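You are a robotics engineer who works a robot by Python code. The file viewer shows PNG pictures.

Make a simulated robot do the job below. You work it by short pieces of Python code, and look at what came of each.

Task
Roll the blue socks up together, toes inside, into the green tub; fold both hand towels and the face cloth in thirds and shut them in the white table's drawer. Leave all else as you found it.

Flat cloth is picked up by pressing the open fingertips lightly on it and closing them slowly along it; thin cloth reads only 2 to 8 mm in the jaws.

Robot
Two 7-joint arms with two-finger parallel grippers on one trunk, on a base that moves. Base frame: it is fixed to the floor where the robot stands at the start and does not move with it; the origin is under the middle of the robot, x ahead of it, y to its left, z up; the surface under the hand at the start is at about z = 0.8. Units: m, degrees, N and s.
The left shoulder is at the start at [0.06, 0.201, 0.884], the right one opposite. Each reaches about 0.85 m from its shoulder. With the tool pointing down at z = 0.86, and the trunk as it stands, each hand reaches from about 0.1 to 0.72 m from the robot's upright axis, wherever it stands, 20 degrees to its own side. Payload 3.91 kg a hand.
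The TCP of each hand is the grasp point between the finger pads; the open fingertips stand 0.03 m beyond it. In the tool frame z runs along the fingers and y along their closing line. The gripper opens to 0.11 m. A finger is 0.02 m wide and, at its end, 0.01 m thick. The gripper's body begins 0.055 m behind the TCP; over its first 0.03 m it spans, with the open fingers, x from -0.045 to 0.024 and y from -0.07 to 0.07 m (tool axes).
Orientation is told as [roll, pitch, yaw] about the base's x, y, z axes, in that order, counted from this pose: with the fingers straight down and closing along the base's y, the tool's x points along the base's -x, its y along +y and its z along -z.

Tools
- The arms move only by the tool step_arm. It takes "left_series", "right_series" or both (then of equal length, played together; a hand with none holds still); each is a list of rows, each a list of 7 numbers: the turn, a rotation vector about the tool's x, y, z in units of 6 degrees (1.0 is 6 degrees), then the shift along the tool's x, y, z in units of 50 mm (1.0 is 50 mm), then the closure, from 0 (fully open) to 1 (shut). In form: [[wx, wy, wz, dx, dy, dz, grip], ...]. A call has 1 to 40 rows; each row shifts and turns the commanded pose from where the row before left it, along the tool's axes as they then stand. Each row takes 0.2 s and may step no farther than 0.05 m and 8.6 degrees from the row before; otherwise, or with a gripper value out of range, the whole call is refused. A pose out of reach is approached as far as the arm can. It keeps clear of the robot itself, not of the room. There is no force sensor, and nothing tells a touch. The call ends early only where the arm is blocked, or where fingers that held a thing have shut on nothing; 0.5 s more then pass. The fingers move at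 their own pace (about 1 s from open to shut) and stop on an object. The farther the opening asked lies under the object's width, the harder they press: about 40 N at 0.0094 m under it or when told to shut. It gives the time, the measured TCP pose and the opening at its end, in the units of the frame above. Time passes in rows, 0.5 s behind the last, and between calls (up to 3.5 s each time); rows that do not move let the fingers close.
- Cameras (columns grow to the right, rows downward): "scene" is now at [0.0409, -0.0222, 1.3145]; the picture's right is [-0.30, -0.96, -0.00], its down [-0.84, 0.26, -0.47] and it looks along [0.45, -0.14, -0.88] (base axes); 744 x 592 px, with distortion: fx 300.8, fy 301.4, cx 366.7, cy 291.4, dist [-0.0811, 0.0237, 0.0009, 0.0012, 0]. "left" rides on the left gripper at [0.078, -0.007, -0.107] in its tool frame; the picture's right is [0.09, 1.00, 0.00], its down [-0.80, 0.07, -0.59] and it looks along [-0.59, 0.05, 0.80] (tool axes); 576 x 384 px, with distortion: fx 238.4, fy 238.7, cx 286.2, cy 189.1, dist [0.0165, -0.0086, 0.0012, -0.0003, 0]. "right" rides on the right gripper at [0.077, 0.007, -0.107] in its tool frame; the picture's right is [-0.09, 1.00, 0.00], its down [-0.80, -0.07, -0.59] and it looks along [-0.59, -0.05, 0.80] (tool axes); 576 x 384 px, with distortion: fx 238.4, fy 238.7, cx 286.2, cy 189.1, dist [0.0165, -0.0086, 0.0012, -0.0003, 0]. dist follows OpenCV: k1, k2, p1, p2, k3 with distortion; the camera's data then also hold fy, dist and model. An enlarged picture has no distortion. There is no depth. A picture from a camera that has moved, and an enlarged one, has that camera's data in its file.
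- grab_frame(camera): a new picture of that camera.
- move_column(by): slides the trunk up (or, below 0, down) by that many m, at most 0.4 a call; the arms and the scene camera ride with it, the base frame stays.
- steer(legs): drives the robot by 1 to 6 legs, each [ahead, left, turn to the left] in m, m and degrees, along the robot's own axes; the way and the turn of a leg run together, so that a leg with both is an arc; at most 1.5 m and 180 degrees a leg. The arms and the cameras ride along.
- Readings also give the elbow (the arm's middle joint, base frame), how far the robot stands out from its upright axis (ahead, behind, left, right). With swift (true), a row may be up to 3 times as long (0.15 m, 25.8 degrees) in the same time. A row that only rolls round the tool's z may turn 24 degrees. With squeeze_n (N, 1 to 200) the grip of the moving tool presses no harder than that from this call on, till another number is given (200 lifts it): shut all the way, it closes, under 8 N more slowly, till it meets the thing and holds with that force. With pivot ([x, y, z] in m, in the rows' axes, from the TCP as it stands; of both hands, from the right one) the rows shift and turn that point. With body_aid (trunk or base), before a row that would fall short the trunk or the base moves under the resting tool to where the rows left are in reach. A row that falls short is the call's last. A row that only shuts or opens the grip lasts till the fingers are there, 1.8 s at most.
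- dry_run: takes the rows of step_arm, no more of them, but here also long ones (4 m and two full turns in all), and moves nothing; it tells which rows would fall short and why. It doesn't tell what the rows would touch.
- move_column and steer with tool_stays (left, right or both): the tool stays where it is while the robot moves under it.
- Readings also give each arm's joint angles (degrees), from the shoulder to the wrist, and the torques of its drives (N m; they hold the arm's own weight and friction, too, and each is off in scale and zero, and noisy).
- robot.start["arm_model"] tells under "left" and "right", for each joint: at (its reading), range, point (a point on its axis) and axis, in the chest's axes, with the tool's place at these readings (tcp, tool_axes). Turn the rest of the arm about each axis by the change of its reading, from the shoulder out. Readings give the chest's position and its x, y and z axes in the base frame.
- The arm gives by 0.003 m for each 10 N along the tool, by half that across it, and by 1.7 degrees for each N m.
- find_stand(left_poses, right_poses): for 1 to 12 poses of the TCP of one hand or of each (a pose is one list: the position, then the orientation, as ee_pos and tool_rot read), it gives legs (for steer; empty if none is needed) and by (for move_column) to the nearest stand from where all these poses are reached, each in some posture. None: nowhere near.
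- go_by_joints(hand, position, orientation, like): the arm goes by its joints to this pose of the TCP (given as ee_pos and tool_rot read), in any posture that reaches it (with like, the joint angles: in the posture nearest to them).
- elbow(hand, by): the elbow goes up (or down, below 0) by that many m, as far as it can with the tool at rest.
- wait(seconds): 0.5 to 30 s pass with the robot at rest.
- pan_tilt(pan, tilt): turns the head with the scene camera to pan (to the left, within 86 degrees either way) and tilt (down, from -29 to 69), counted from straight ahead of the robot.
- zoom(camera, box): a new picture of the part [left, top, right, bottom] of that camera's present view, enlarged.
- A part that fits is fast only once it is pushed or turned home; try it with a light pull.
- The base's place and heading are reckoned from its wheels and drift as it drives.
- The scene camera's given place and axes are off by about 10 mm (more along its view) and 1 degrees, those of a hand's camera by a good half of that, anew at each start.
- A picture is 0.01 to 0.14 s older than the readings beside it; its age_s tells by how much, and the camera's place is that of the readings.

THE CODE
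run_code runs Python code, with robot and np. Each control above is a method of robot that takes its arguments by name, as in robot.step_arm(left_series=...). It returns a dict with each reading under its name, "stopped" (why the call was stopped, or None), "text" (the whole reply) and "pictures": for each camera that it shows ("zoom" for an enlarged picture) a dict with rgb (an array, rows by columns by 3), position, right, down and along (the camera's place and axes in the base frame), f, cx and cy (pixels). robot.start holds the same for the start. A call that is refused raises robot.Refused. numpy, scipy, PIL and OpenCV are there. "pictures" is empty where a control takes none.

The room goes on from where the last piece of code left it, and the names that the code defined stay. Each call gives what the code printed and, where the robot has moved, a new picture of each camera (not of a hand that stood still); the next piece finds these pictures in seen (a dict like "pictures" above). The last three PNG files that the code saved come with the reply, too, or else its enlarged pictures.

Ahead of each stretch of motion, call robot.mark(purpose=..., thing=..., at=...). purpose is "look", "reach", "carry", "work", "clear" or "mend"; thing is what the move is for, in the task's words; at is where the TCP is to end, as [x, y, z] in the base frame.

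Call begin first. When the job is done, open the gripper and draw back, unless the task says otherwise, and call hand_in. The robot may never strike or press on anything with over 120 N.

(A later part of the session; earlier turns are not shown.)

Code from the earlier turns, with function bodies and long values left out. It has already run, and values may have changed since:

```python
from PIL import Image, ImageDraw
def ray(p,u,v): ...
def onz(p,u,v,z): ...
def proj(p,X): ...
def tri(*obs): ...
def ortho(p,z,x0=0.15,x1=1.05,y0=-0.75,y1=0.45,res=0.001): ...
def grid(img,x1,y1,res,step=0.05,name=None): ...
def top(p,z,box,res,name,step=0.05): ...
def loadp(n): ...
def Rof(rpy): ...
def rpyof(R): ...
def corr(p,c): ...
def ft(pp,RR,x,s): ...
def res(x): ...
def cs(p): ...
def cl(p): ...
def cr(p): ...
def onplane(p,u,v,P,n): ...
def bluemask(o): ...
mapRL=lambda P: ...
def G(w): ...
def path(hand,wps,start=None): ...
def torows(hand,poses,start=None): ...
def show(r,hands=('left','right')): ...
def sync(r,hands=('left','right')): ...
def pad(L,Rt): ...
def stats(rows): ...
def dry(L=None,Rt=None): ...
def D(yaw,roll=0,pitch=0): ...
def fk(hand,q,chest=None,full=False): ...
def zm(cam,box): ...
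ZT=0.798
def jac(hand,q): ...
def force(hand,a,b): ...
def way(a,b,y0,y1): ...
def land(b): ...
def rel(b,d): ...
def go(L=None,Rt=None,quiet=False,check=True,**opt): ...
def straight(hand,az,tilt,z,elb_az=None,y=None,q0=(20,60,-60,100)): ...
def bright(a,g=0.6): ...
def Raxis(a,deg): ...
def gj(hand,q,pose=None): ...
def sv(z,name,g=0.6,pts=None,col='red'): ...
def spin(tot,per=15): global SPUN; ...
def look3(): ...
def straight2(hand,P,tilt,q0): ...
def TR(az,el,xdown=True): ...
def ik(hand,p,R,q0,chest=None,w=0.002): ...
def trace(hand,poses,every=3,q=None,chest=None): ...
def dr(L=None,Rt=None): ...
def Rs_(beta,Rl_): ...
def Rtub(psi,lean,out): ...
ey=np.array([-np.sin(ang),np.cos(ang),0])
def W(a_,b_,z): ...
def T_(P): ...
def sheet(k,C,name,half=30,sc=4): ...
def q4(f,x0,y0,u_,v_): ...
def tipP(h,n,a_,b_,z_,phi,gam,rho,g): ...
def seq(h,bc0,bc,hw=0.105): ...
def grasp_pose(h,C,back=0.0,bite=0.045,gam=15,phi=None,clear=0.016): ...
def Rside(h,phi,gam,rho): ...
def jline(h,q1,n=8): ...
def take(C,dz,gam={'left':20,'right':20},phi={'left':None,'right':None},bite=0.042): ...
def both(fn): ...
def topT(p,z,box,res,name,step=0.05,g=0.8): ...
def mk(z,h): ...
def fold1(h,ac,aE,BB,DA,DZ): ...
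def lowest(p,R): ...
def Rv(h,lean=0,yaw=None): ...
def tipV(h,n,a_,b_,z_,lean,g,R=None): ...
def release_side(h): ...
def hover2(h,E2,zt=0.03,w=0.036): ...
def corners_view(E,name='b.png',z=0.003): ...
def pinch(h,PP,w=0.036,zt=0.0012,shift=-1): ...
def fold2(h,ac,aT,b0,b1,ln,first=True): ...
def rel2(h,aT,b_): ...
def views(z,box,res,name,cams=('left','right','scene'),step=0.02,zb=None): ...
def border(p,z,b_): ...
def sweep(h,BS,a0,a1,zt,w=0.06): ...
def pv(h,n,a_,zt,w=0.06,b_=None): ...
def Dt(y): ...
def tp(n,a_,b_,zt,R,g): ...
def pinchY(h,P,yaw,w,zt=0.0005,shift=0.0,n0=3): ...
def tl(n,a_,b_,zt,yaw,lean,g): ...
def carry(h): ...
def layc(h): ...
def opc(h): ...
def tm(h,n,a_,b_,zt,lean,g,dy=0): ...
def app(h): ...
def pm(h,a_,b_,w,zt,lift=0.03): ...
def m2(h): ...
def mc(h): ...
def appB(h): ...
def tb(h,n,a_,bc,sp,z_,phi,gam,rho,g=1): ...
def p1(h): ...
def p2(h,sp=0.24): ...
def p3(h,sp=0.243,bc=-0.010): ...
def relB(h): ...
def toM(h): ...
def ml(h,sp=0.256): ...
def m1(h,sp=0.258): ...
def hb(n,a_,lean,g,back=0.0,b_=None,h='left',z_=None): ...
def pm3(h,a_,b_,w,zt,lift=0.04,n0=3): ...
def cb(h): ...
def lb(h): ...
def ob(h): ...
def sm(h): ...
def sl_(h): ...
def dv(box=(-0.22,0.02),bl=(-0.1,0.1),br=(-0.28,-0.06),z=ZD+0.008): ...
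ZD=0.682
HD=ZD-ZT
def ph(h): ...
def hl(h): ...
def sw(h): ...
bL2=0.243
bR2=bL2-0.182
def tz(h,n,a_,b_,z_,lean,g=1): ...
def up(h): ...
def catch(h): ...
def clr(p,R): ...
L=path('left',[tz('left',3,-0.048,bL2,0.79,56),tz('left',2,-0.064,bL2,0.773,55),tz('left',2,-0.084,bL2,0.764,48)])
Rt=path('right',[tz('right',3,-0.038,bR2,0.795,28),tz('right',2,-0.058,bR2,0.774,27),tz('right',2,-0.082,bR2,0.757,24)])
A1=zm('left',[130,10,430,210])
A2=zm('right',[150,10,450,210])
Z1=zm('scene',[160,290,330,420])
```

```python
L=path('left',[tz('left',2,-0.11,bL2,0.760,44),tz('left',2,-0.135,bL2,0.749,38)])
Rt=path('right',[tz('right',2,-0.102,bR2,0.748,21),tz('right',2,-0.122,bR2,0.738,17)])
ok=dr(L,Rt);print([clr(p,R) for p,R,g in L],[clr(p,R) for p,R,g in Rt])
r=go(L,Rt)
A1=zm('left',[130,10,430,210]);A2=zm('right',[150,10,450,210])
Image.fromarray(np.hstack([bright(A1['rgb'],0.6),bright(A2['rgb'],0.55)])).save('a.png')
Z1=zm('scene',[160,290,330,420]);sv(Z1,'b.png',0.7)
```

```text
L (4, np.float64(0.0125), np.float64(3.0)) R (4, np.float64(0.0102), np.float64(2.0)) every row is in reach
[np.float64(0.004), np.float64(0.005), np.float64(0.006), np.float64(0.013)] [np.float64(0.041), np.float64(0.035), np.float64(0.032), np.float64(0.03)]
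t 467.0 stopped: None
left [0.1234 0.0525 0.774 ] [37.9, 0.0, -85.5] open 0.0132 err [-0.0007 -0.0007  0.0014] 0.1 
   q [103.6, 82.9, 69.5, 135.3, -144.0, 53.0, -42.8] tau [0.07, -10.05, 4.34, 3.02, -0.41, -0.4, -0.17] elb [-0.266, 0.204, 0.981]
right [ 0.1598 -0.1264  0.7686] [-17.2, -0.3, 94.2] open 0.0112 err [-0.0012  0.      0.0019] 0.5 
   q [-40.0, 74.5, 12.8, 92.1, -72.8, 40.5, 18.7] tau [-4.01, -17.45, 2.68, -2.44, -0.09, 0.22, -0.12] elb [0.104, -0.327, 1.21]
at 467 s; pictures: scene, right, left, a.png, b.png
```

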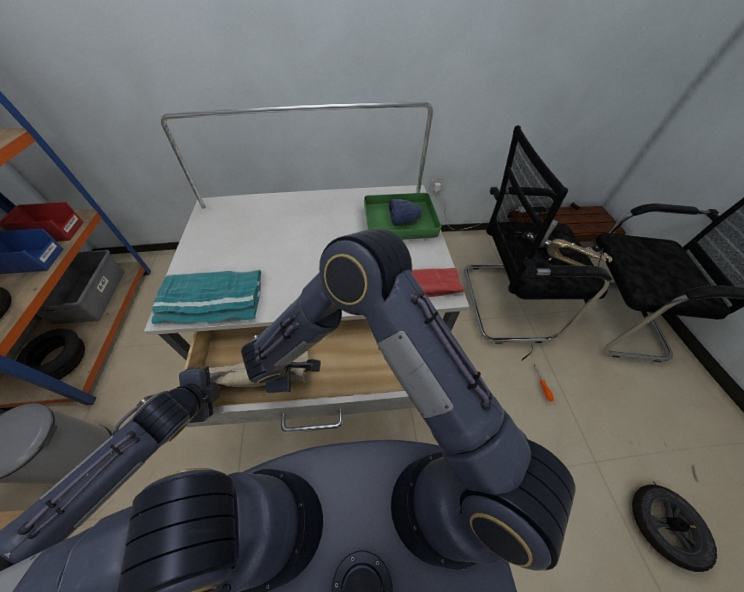

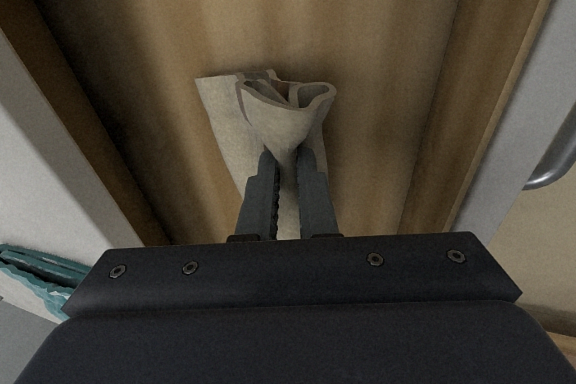

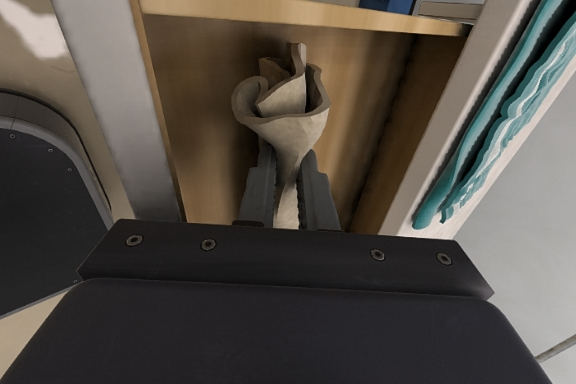

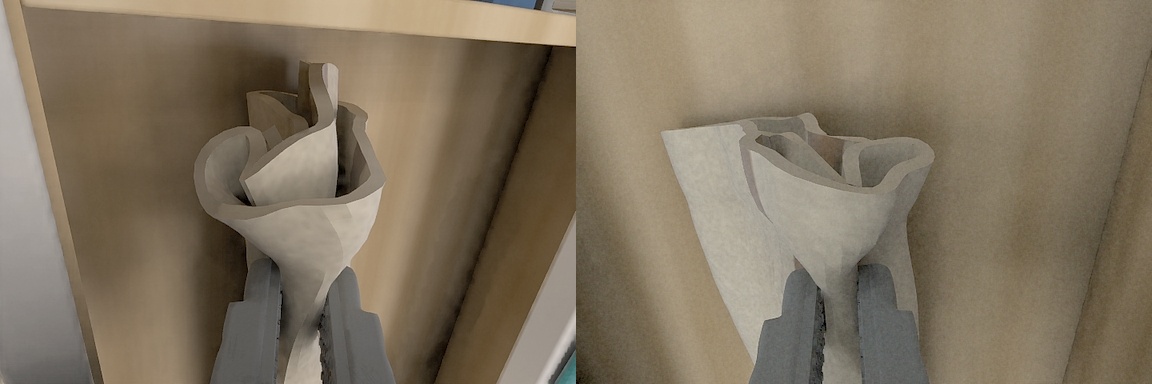

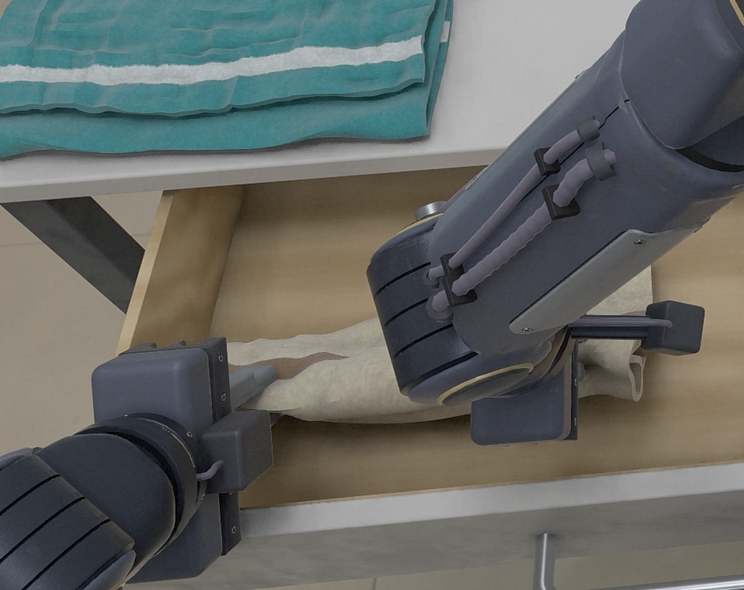

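```python
L=path('left',[tz('left',3,-0.11,bL2,0.82,50),tz('left',4,-0.04,bL2,0.915,62),tz('left',4,0.068,bL2,0.912,64),tz('left',2,0.05,bL2,0.888,64),tz('left',3,0.0,bL2,0.858,62)])
Rt=path('right',[tz('right',3,-0.10,bR2,0.82,24),tz('right',4,-0.025,bR2,0.915,28),tz('right',4,0.078,bR2,0.91,30),tz('right',2,0.06,bR2,0.884,30),tz('right',3,0.008,bR2,0.85,30)])
ok=dr(L,Rt);print([clr(p,R) for p,R,g in L][:5]);trace('left',L,every=4)
robot.mark(purpose='mend',thing='beige hand towel',at=[float(v) for v in L[-1][0]])
r=go(L,Rt)
A1=zm('left',[190,10,430,170]);A2=zm('right',[150,10,450,210])
Image.fromarray(np.hstack([bright(A1['rgb'],0.7),bright(A2['rgb'],0.6)])).save('a.png')
Z1=zm('scene',[130,240,330,400]);sv(Z1,'b.png',0.8)
```

```text
L (16, np.float64(0.0357), np.float64(4.0)) R (16, np.float64(0.0356), np.float64(2.33)) every row is in reach
[np.float64(0.023), np.float64(0.038), np.float64(0.054), np.float64(0.076), np.float64(0.103)]
4 [0.156 0.056 0.866] [ 105.   81.   82.  140. -145.   50.  -40.] 0.0 [-0.27  0.21  0.99]
8 [0.239 0.062 0.929] [  92.   81.   90.  131. -145.   51.  -36.] 0.0 [-0.2   0.22  0.99]
12 [0.312 0.068 0.915] [  81.   84.   87.  118. -149.   48.  -37.] 0.0 [-0.13  0.22  0.97]
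16 [0.251 0.063 0.872] [  91.   89.   82.  127. -155.   47.  -38.] 0.0 [-0.2   0.21  0.94]
t 470.6 stopped: None
left [0.2501 0.0622 0.8734] [62.1, 0.1, -85.6] open 0.0129 err [-0.0006 -0.001   0.0013] 0.2 
   q [91.7, 88.7, 82.2, 127.0, -154.7, 47.6, -37.8] tau [-1.13, -10.22, 5.5, 2.63, -0.91, -0.83, -0.16] elb [-0.197, 0.208, 0.945]
right [ 0.2839 -0.1174  0.8776] [-29.9, 0.0, 94.2] open 0.0109 err [-0.0005 -0.0007  0.0016] 0.3 
   q [-36.7, 66.5, 12.8, 80.7, -72.0, 48.1, 3.5] tau [-4.65, -17.65, 2.75, -4.2, -0.41, 0.24, -0.12] elb [0.106, -0.365, 1.243]
at 471 s; pictures: scene, right, left, a.png, b.png
```

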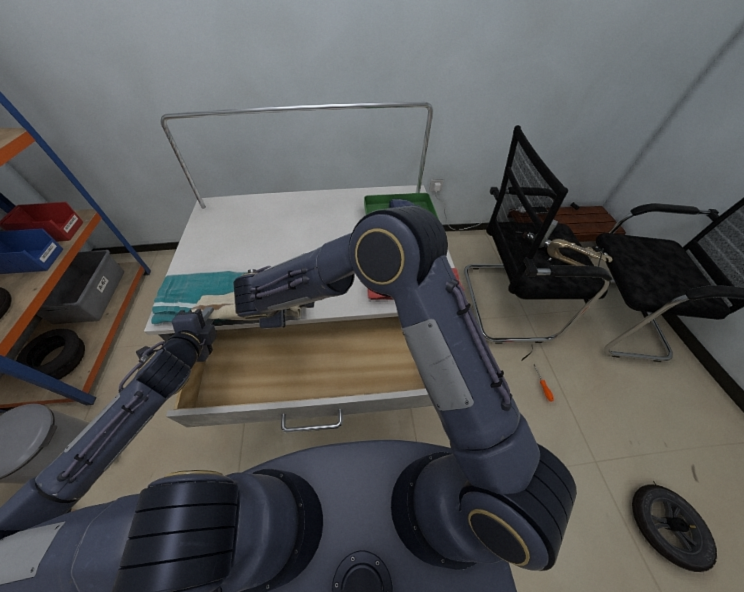

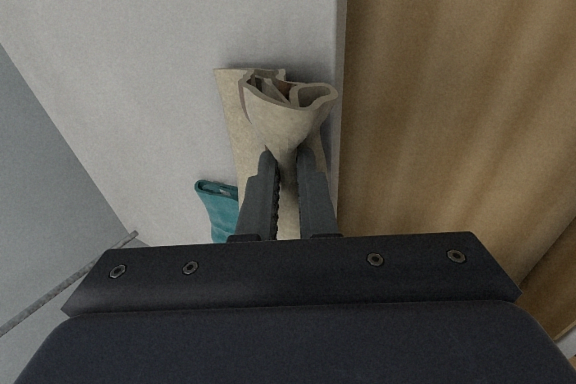

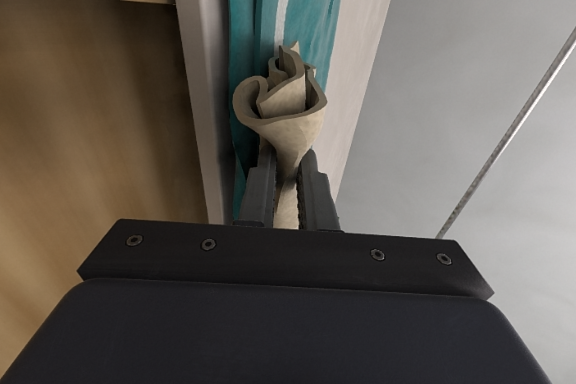

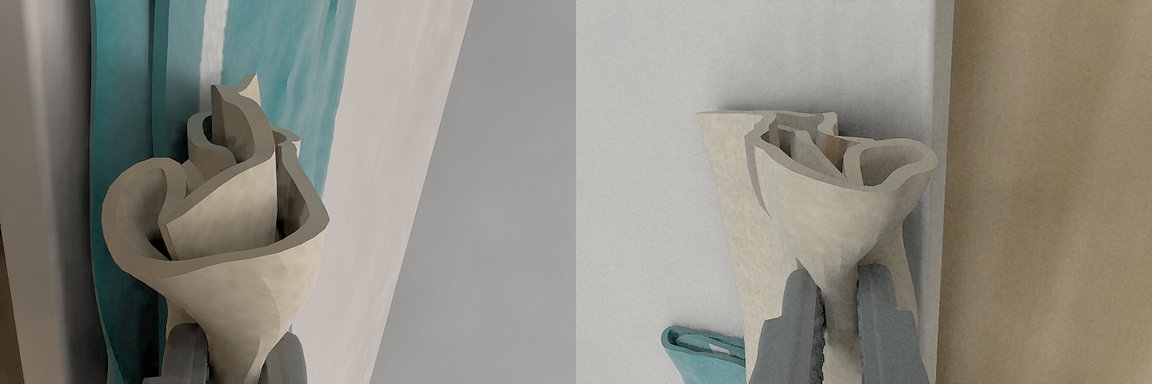

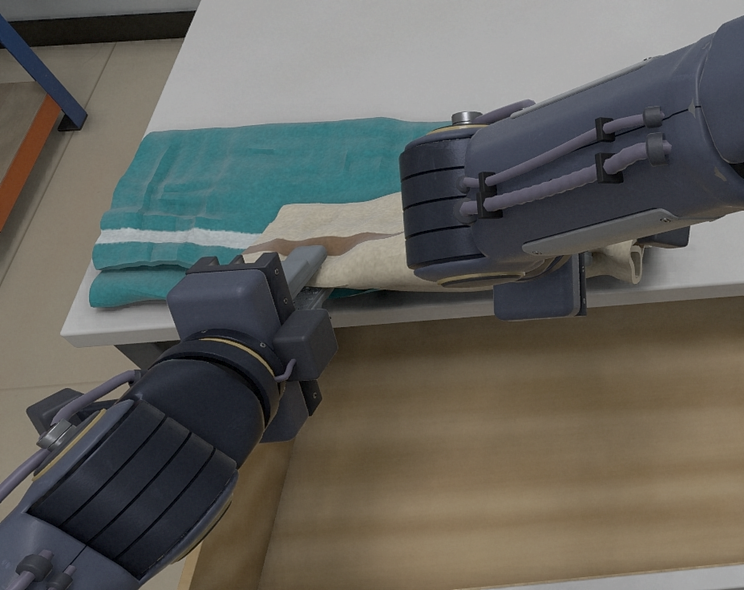

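```python
L=path('left',[tz('left',3,-0.032,bL2,0.828,59),tz('left',3,-0.05,bL2,0.79,53)])
Rt=path('right',[tz('right',3,-0.024,bR2,0.825,32),tz('right',3,-0.04,bR2,0.795,34)])
print([clr(p,R) for p,R,g in L])
r=go(L,Rt)
A1=zm('left',[190,10,430,170]);A2=zm('right',[150,10,450,210])
Image.fromarray(np.hstack([bright(A1['rgb'],0.7),bright(A2['rgb'],0.6)])).save('a.png')
Z1=zm('scene',[130,240,330,400]);sv(Z1,'b.png',0.8)
```

```text
[np.float64(0.096), np.float64(0.084), np.float64(0.073), np.float64(0.063), np.float64(0.053), np.float64(0.043)]
t 472.6 stopped: None
left [0.2029 0.0587 0.8087] [53.2, -0.2, -85.7] open 0.0129 err [-0.0005 -0.0007  0.0006] 0.3 
   q [97.7, 89.8, 74.2, 129.0, -154.5, 47.5, -40.2] tau [-0.53, -10.22, 5.09, 3.32, -0.49, -0.42, -0.11] elb [-0.232, 0.201, 0.94]
right [ 0.2343 -0.1209  0.8214] [-34.0, 0.1, 94.4] open 0.0109 err [-0.0005 -0.0003  0.0015] 0.1 
   q [-44.6, 70.6, 5.6, 90.1, -84.2, 42.3, 26.3] tau [-4.57, -17.4, 1.66, -3.2, -0.32, 0.54, -0.09] elb [0.081, -0.323, 1.235]
at 473 s; pictures: scene, right, left, a.png, b.png
```

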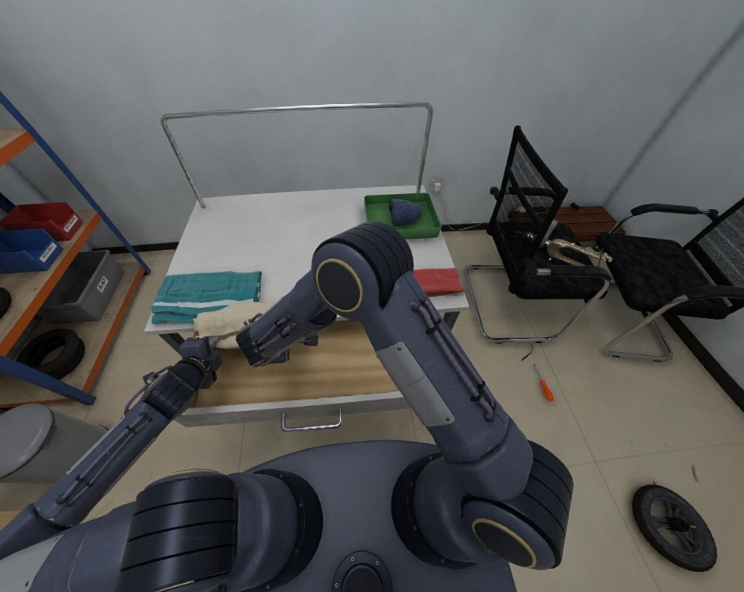

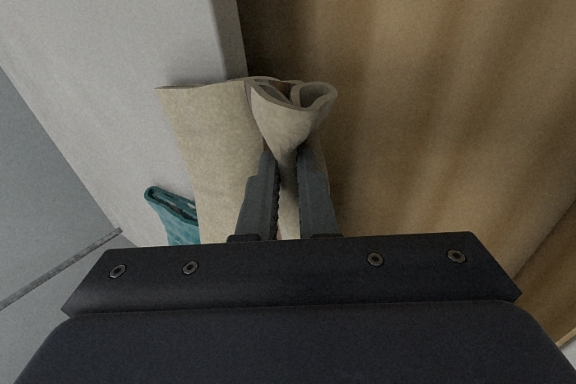

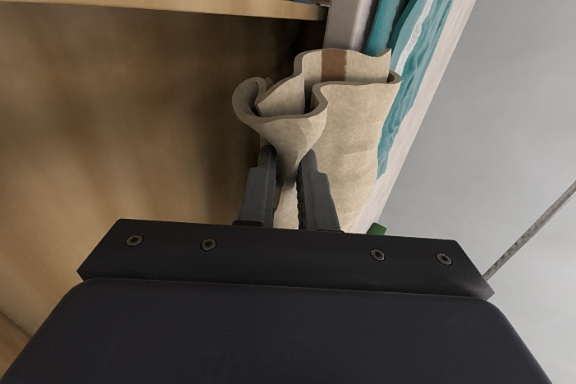

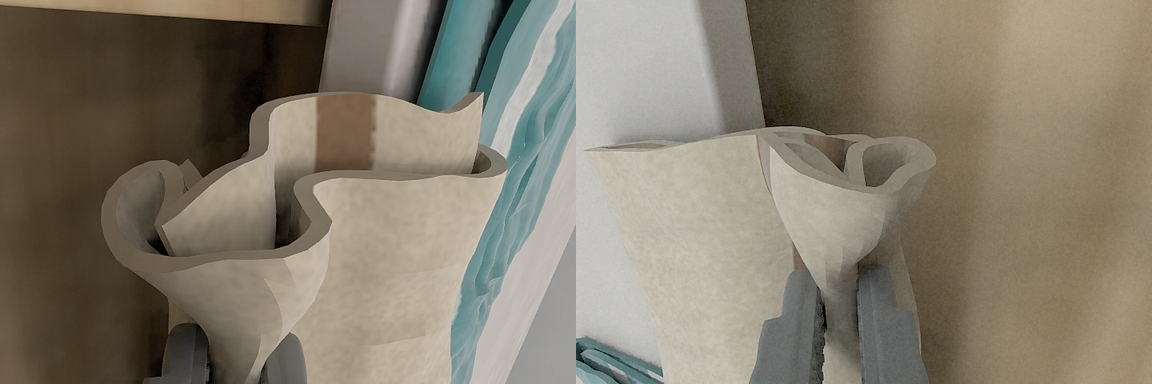

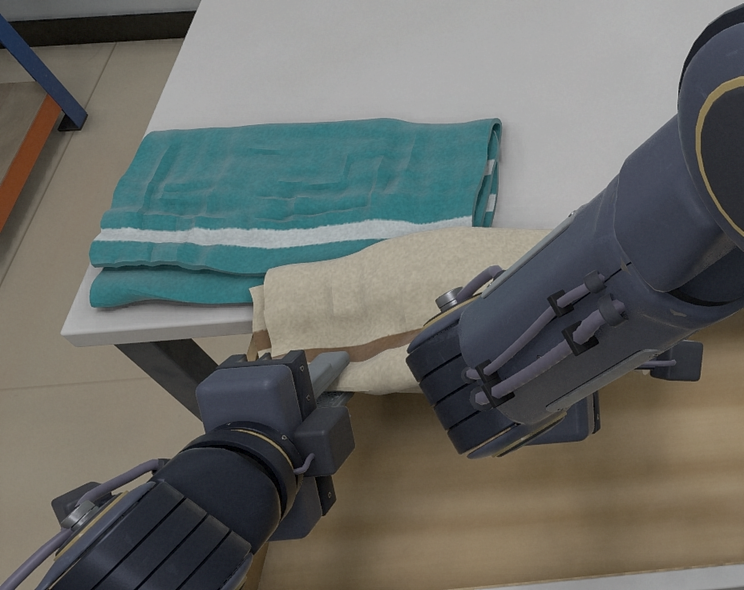

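```python
L=path('left',[tz('left',1,-0.052,bL2,0.76,47),tz('left',1,-0.066,bL2,0.737,40),tz('left',2,-0.095,bL2,0.735,31),tz('left',3,-0.128,bL2,0.735,18)])
Rt=path('right',[tz('right',1,-0.048,bR2,0.765,32),tz('right',1,-0.064,bR2,0.74,29),tz('right',2,-0.095,bR2,0.735,23),tz('right',3,-0.128,bR2,0.735,12)])
print([clr(p,R) for p,R,g in L],[clr(p,R) for p,R,g in Rt])
robot.mark(purpose='carry',thing='beige hand towel',at=[float(v) for v in L[-1][0]])
r=go(L,Rt)
A1=zm('left',[190,10,470,197]);A2=zm('right',[130,10,430,210])
Image.fromarray(np.hstack([bright(A1['rgb'],0.6),bright(A2['rgb'],0.6)])).save('a.png')
Z1=zm('scene',[160,290,330,420]);sv(Z1,'b.png',0.8)
```

```text
[np.float64(0.031), np.float64(0.019), np.float64(0.015), np.float64(0.01), np.float64(0.011), np.float64(0.018), np.float64(0.025)] [np.float64(0.065), np.float64(0.043), np.float64(0.031), np.float64(0.024), np.float64(0.024), np.float64(0.028), np.float64(0.034)]
t 474.7 stopped: None
left [0.1393 0.0537 0.7643] [17.9, -0.1, -85.4] open 0.0126 err [-0.001  -0.0008  0.0008] 0.2 
   q [86.9, 74.4, 70.4, 125.2, -117.5, 64.4, -44.9] tau [-1.57, -11.52, 4.92, 1.49, -0.19, -0.13, -0.18] elb [-0.171, 0.227, 1.028]
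right [ 0.1575 -0.1264  0.7654] [-12.2, -0.3, 94.4] open 0.0109 err [-0.0001  0.0003  0.0011] 0.4 
   q [-35.8, 75.5, 16.7, 90.1, -68.4, 42.5, 11.4] tau [-4.85, -17.91, 3.18, -1.83, -0.1, 0.15, -0.04] elb [0.121, -0.341, 1.199]
at 475 s; pictures: scene, right, left, a.png, b.png
```

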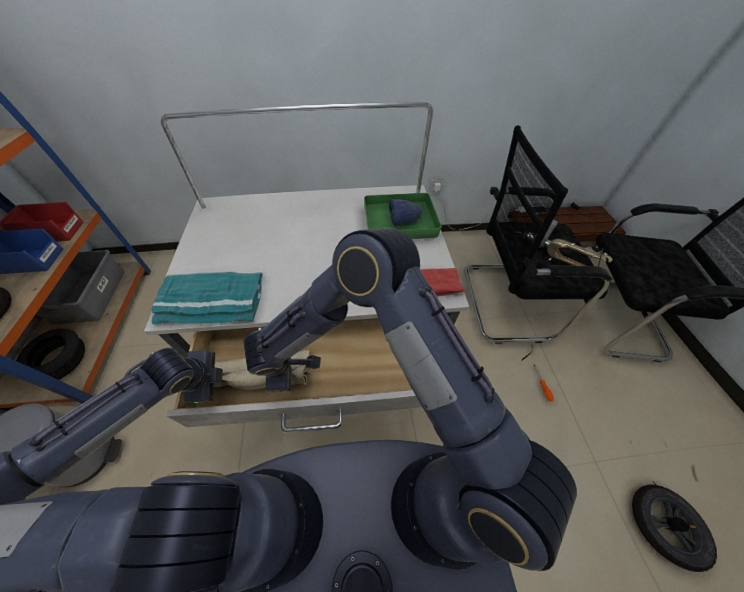

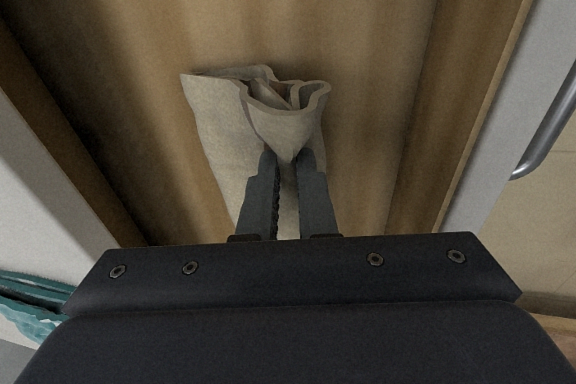

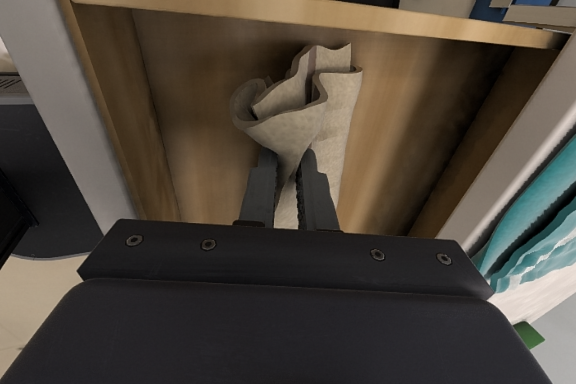

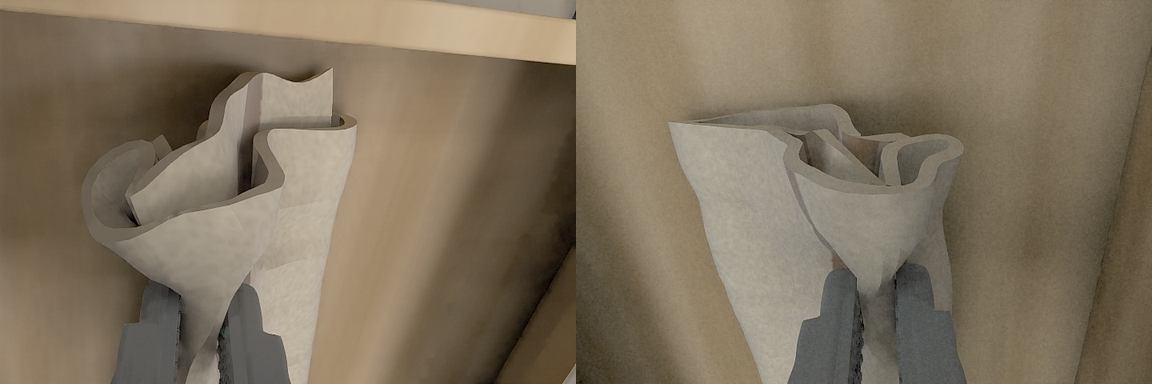

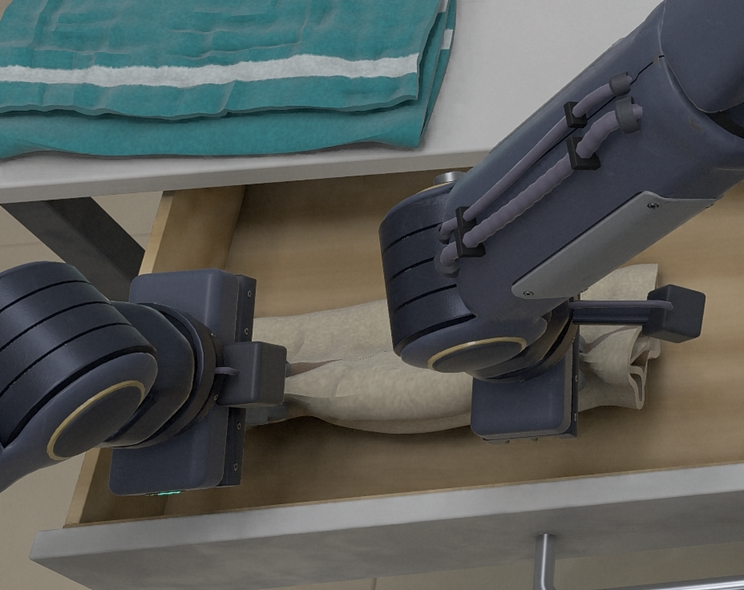

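```python
DA={'left':-0.004,'right':0.004};BL={'left':bL2,'right':bR2}
def fin(h):
    b=BL[h];d=DA[h]
    return [tm(h,2,-0.148+d,b,HD+0.05,5,1),tm(h,2,-0.16+d,b,HD+0.044,-7,1),tm(h,2,-0.153+d,b,HD+0.026,-7,1),tm(h,3,-0.144+d,b,HD+0.013,-2,1)]
L,Rt=both(fin);print([clr(p,R) for p,R,g in L])
r=go(L,Rt)
A1=zm('left',[150,10,470,223]);A2=zm('right',[110,10,430,223])
Image.fromarray(np.hstack([bright(A1['rgb'],0.6),bright(A2['rgb'],0.6)])).save('a.png')
Z1=zm('scene',[160,300,330,430]);sv(Z1,'b.png',0.8)
```

```text
[np.float64(0.034), np.float64(0.041), np.float64(0.046), np.float64(0.048), np.float64(0.04), np.float64(0.03), np.float64(0.023), np.float64(0.017), np.float64(0.012)]
t 477.5 stopped: None
left [0.1299 0.0522 0.7296] [-2.6, -0.2, -85.5] open 0.012 err [-0.0007 -0.0015  0.0046] 0.6 
   q [75.6, 75.2, 64.7, 112.4, -100.7, 75.0, -51.4] tau [-1.5, -11.2, 3.11, -0.04, -0.7, -0.63, -0.09] elb [-0.107, 0.222, 1.026]
right [ 0.1518 -0.1261  0.7317] [2.4, -0.1, 94.6] open 0.0104 err [-0.0011  0.001   0.0067] 0.4 
   q [-26.5, 83.2, 24.0, 80.3, -56.7, 49.1, -7.3] tau [-3.32, -12.67, 1.48, -1.28, -0.24, -0.01, -0.16] elb [0.158, -0.362, 1.142]
at 478 s; pictures: scene, right, left, a.png, b.png
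```

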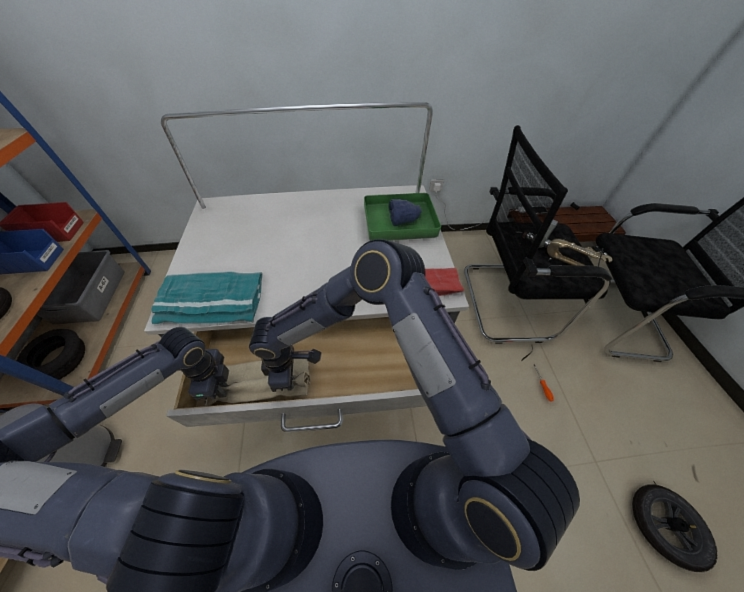

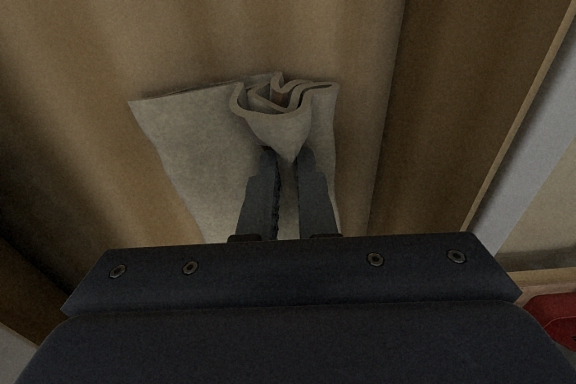

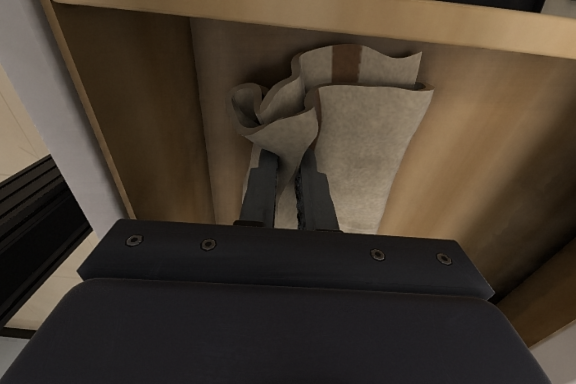

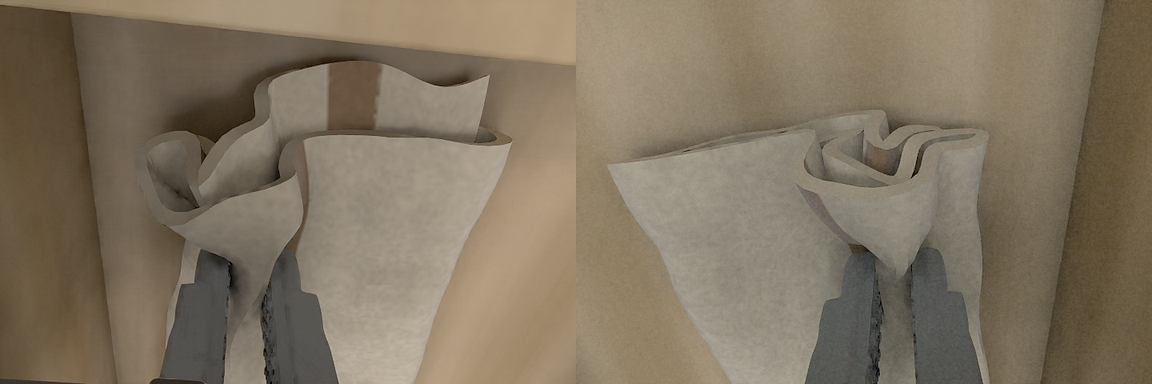

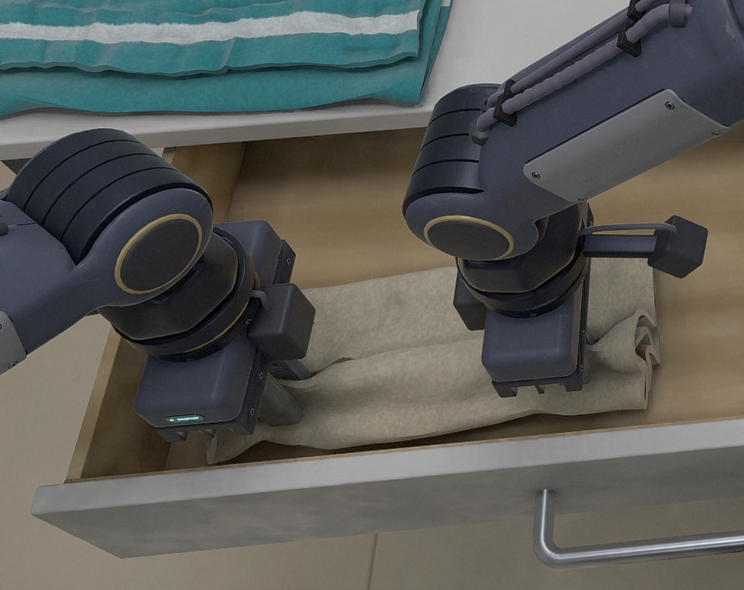

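```python
def swp(h):
    b=BL[h];a0=-0.144+DA[h]
    return [tm(h,1,a0,b,HD+0.0115,-1,G(0.017)),tm(h,3,a0+0.007,b,HD+0.0085,0,G(0.04)),tm(h,4,a0+0.017,b,HD+0.0065,0,G(0.068)),tm(h,1,a0+0.017,b,HD+0.007,0,G(0.068))]
L,Rt=both(swp)
robot.mark(purpose='work',thing='beige hand towel',at=[float(v) for v in L[-1][0]])
r=go(L,Rt)
A1=zm('left',[130,10,490,250]);A2=zm('right',[90,10,450,250])
Image.fromarray(np.hstack([bright(A1['rgb'],0.6),bright(A2['rgb'],0.6)])).save('b.png')
dv(bl=(0.12,0.33),br=(-0.03,0.18))
```

```text
t 479.4 stopped: None
left [0.1457 0.0535 0.7224] [0.0, -0.1, -85.7] open 0.0672 err [-0.0008 -0.0015  0.0034] 0.2 
   q [74.6, 76.0, 63.9, 110.7, -102.9, 72.6, -51.4] tau [-1.69, -10.87, 3.72, -0.01, -0.48, -0.41, -0.16] elb [-0.101, 0.221, 1.021]
right [ 0.1672 -0.1249  0.7227] [0.1, -0.1, 94.6] open 0.0672 err [-0.0016  0.0009  0.0037] 0.2 
   q [-26.9, 84.2, 22.3, 78.6, -58.2, 47.7, -7.1] tau [-3.68, -15.87, 1.79, -1.99, -0.37, 0.07, -0.05] elb [0.157, -0.358, 1.138]
at 479 s; pictures: scene, right, left, b.png, a.png
```

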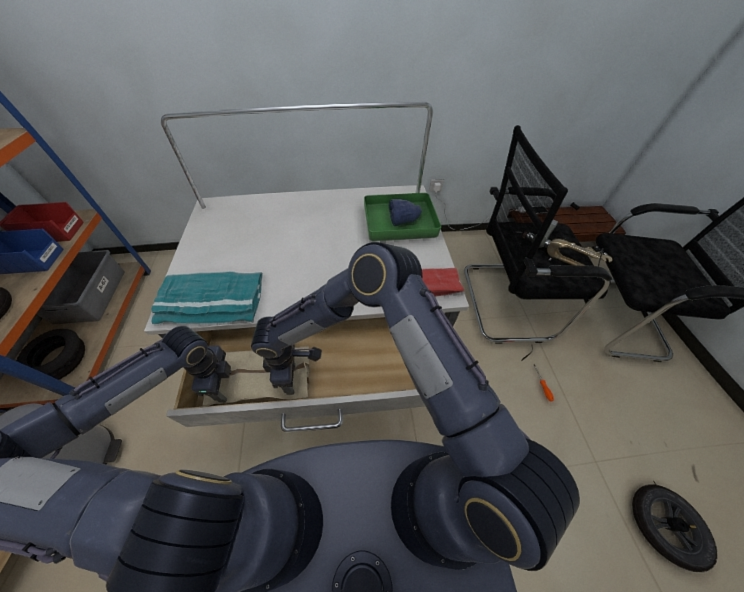

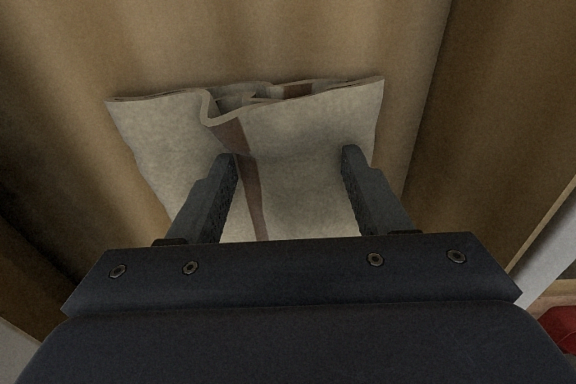

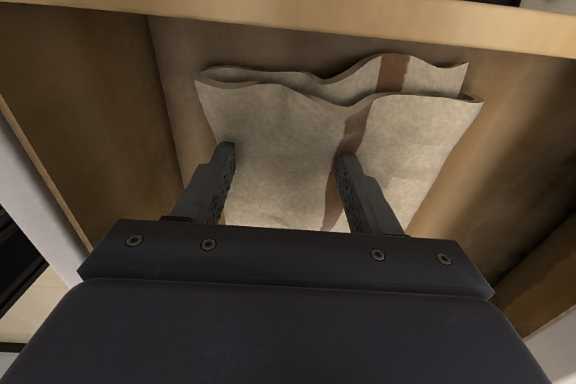

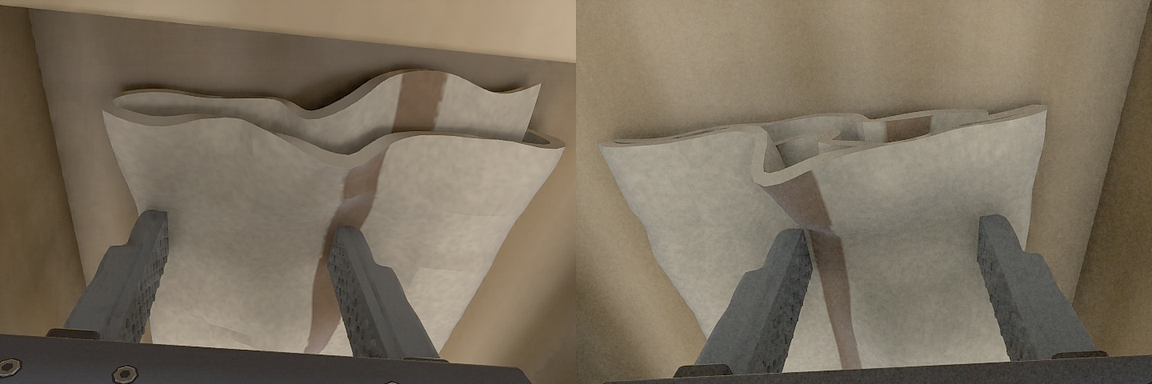

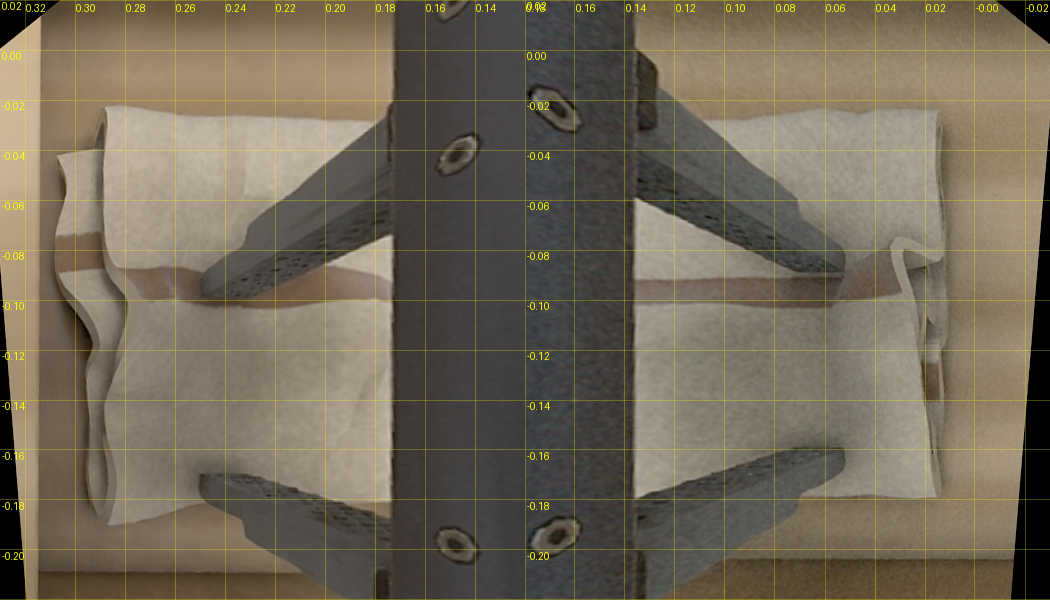

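```python
def swp2(h):
    b=BL[h];a0=-0.127+DA[h]
    return [tm(h,2,a0+0.003,b,HD+0.007,0,G(0.08)),tm(h,4,a0+0.003,b,HD+0.06,0,G(0.08))]
L,Rt=both(swp2)
robot.mark(purpose='clear',thing='beige hand towel',at=[float(v) for v in L[-1][0]])
r=go(L,Rt)
dv(box=(-0.22,0.16),bl=(0.12,0.33),br=(-0.03,0.18),z=ZD+0.004)
```

```text
t 481.5 stopped: None
left [0.1489 0.0541 0.7726] [-0.1, -0.1, -85.2] open 0.0801 err [-0.0006 -0.0011  0.0006] 0.3 
   q [74.8, 71.2, 70.3, 113.2, -96.4, 76.8, -51.2] tau [-2.0, -12.17, 5.23, 0.84, -0.1, -0.09, -0.14] elb [-0.104, 0.223, 1.05]
right [ 0.171  -0.1255  0.7734] [0.1, 0.0, 94.6] open 0.0801 err [-0.0008  0.0001  0.0014] 0.1 
   q [-26.3, 78.2, 25.8, 81.1, -56.4, 52.6, -8.0] tau [-5.08, -17.3, 4.2, -2.24, 0.02, 0.03, -0.07] elb [0.155, -0.375, 1.169]
at 482 s; pictures: scene, right, left, a.png
```

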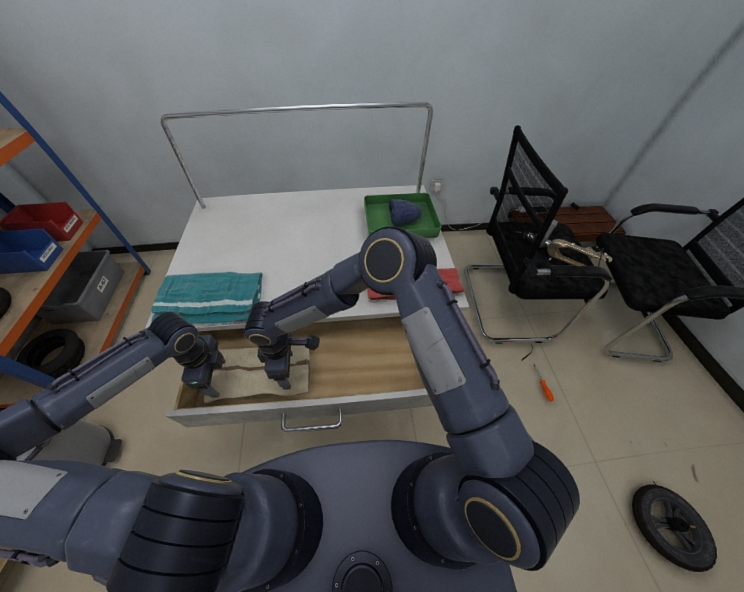

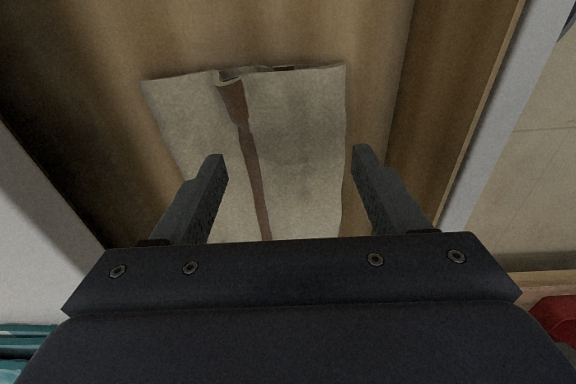

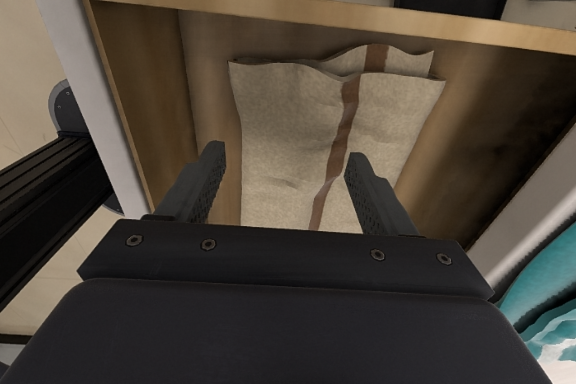

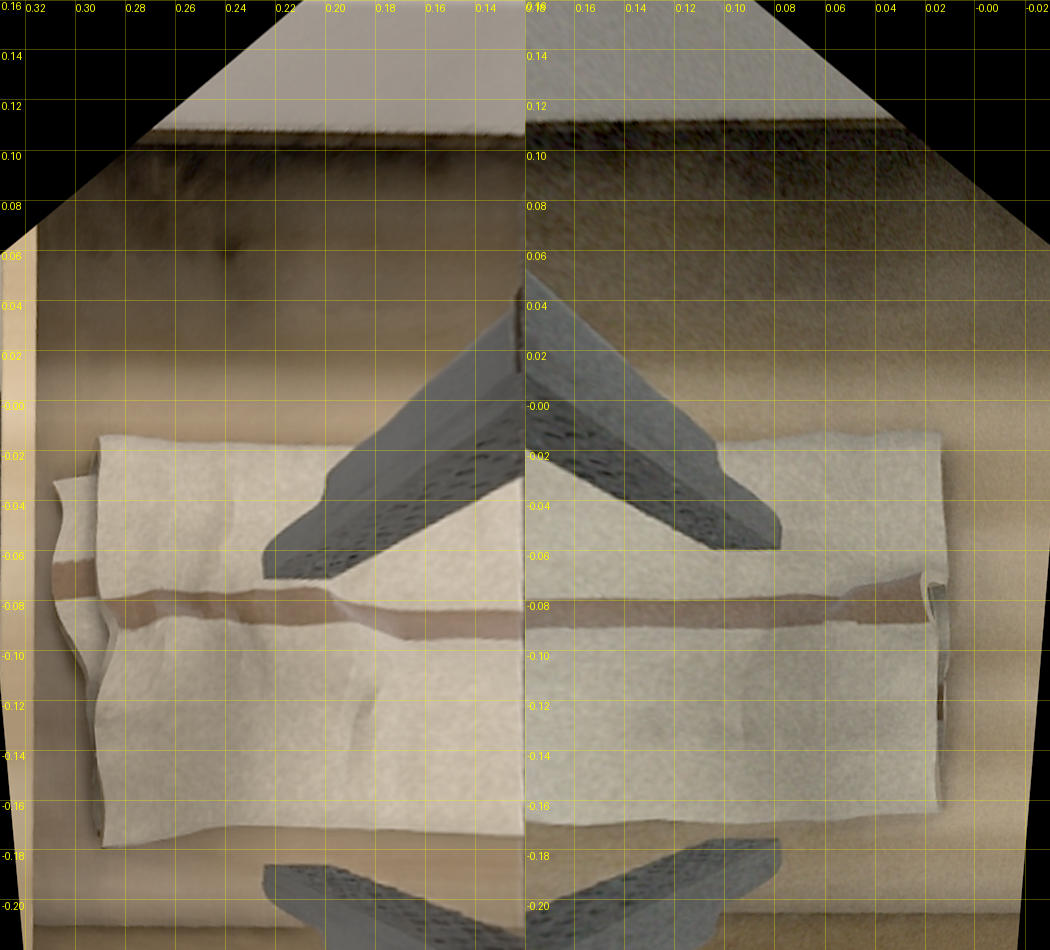

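```python
BM={'left':-0.22,'right':-0.39}
def toR(h):
    b0=BL[h];b1=BM[h]
    return [tm(h,4,-0.11,b0+(b1-b0)*0.15,0.02,0,G(0.075)),tm(h,6,-0.03,b0+(b1-b0)*0.62,0.065,0,G(0.065)),tm(h,7,0.085,b1,0.045,0,G(0.058))]
L,Rt=both(toR);dr(L,Rt);trace('left',L,every=6)
robot.mark(purpose='reach',thing='face cloth',at=[float(v) for v in L[-1][0]])
r=go(L,Rt)
dv(box=(-0.01,0.17),bl=(-0.32,-0.14),br=(-0.47,-0.29),z=ZT+0.012)
Z1=zm('scene',[170,310,330,430]);sv(Z1,'b.png',0.8)
```

```text
L (17, np.float64(0.0446), np.float64(0.0)) R (17, np.float64(0.0439), np.float64(0.0)) every row is in reach
6 [ 0.198 -0.074  0.87 ] [ 51.  67.  77. 112. -84.  87. -31.] 0.0 [0.01 0.18 1.09]
12 [ 0.305 -0.278  0.892] [ 11.  80.  71.  80. -84.  92. -24.] 0.0 [ 0.16 -0.    1.09]
t 486.0 stopped: None
left [ 0.3979 -0.391   0.8735] [0.1, 0.0, -85.7] open 0.0591 err [-0.0003 -0.0013  0.0005] 0.2 
   q [-15.9, 91.8, 67.1, 32.4, -85.1, 90.9, -42.1] tau [-5.91, -19.31, 3.1, -0.59, -0.01, -0.09, -0.13] elb [0.168, -0.175, 1.074]
right [ 0.4099 -0.56    0.8733] [0.2, -0.4, 94.3] open 0.058 err [-0.0016 -0.0009  0.0003] 0.5 
   q [22.9, 55.2, 29.0, 66.9, -47.5, 68.0, -74.4] tau [-6.59, -19.23, 4.2, -3.34, 0.1, 0.14, -0.01] elb [0.135, -0.659, 1.197]
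at 486 s; pictures: scene, right, left, a.png, b.png
```

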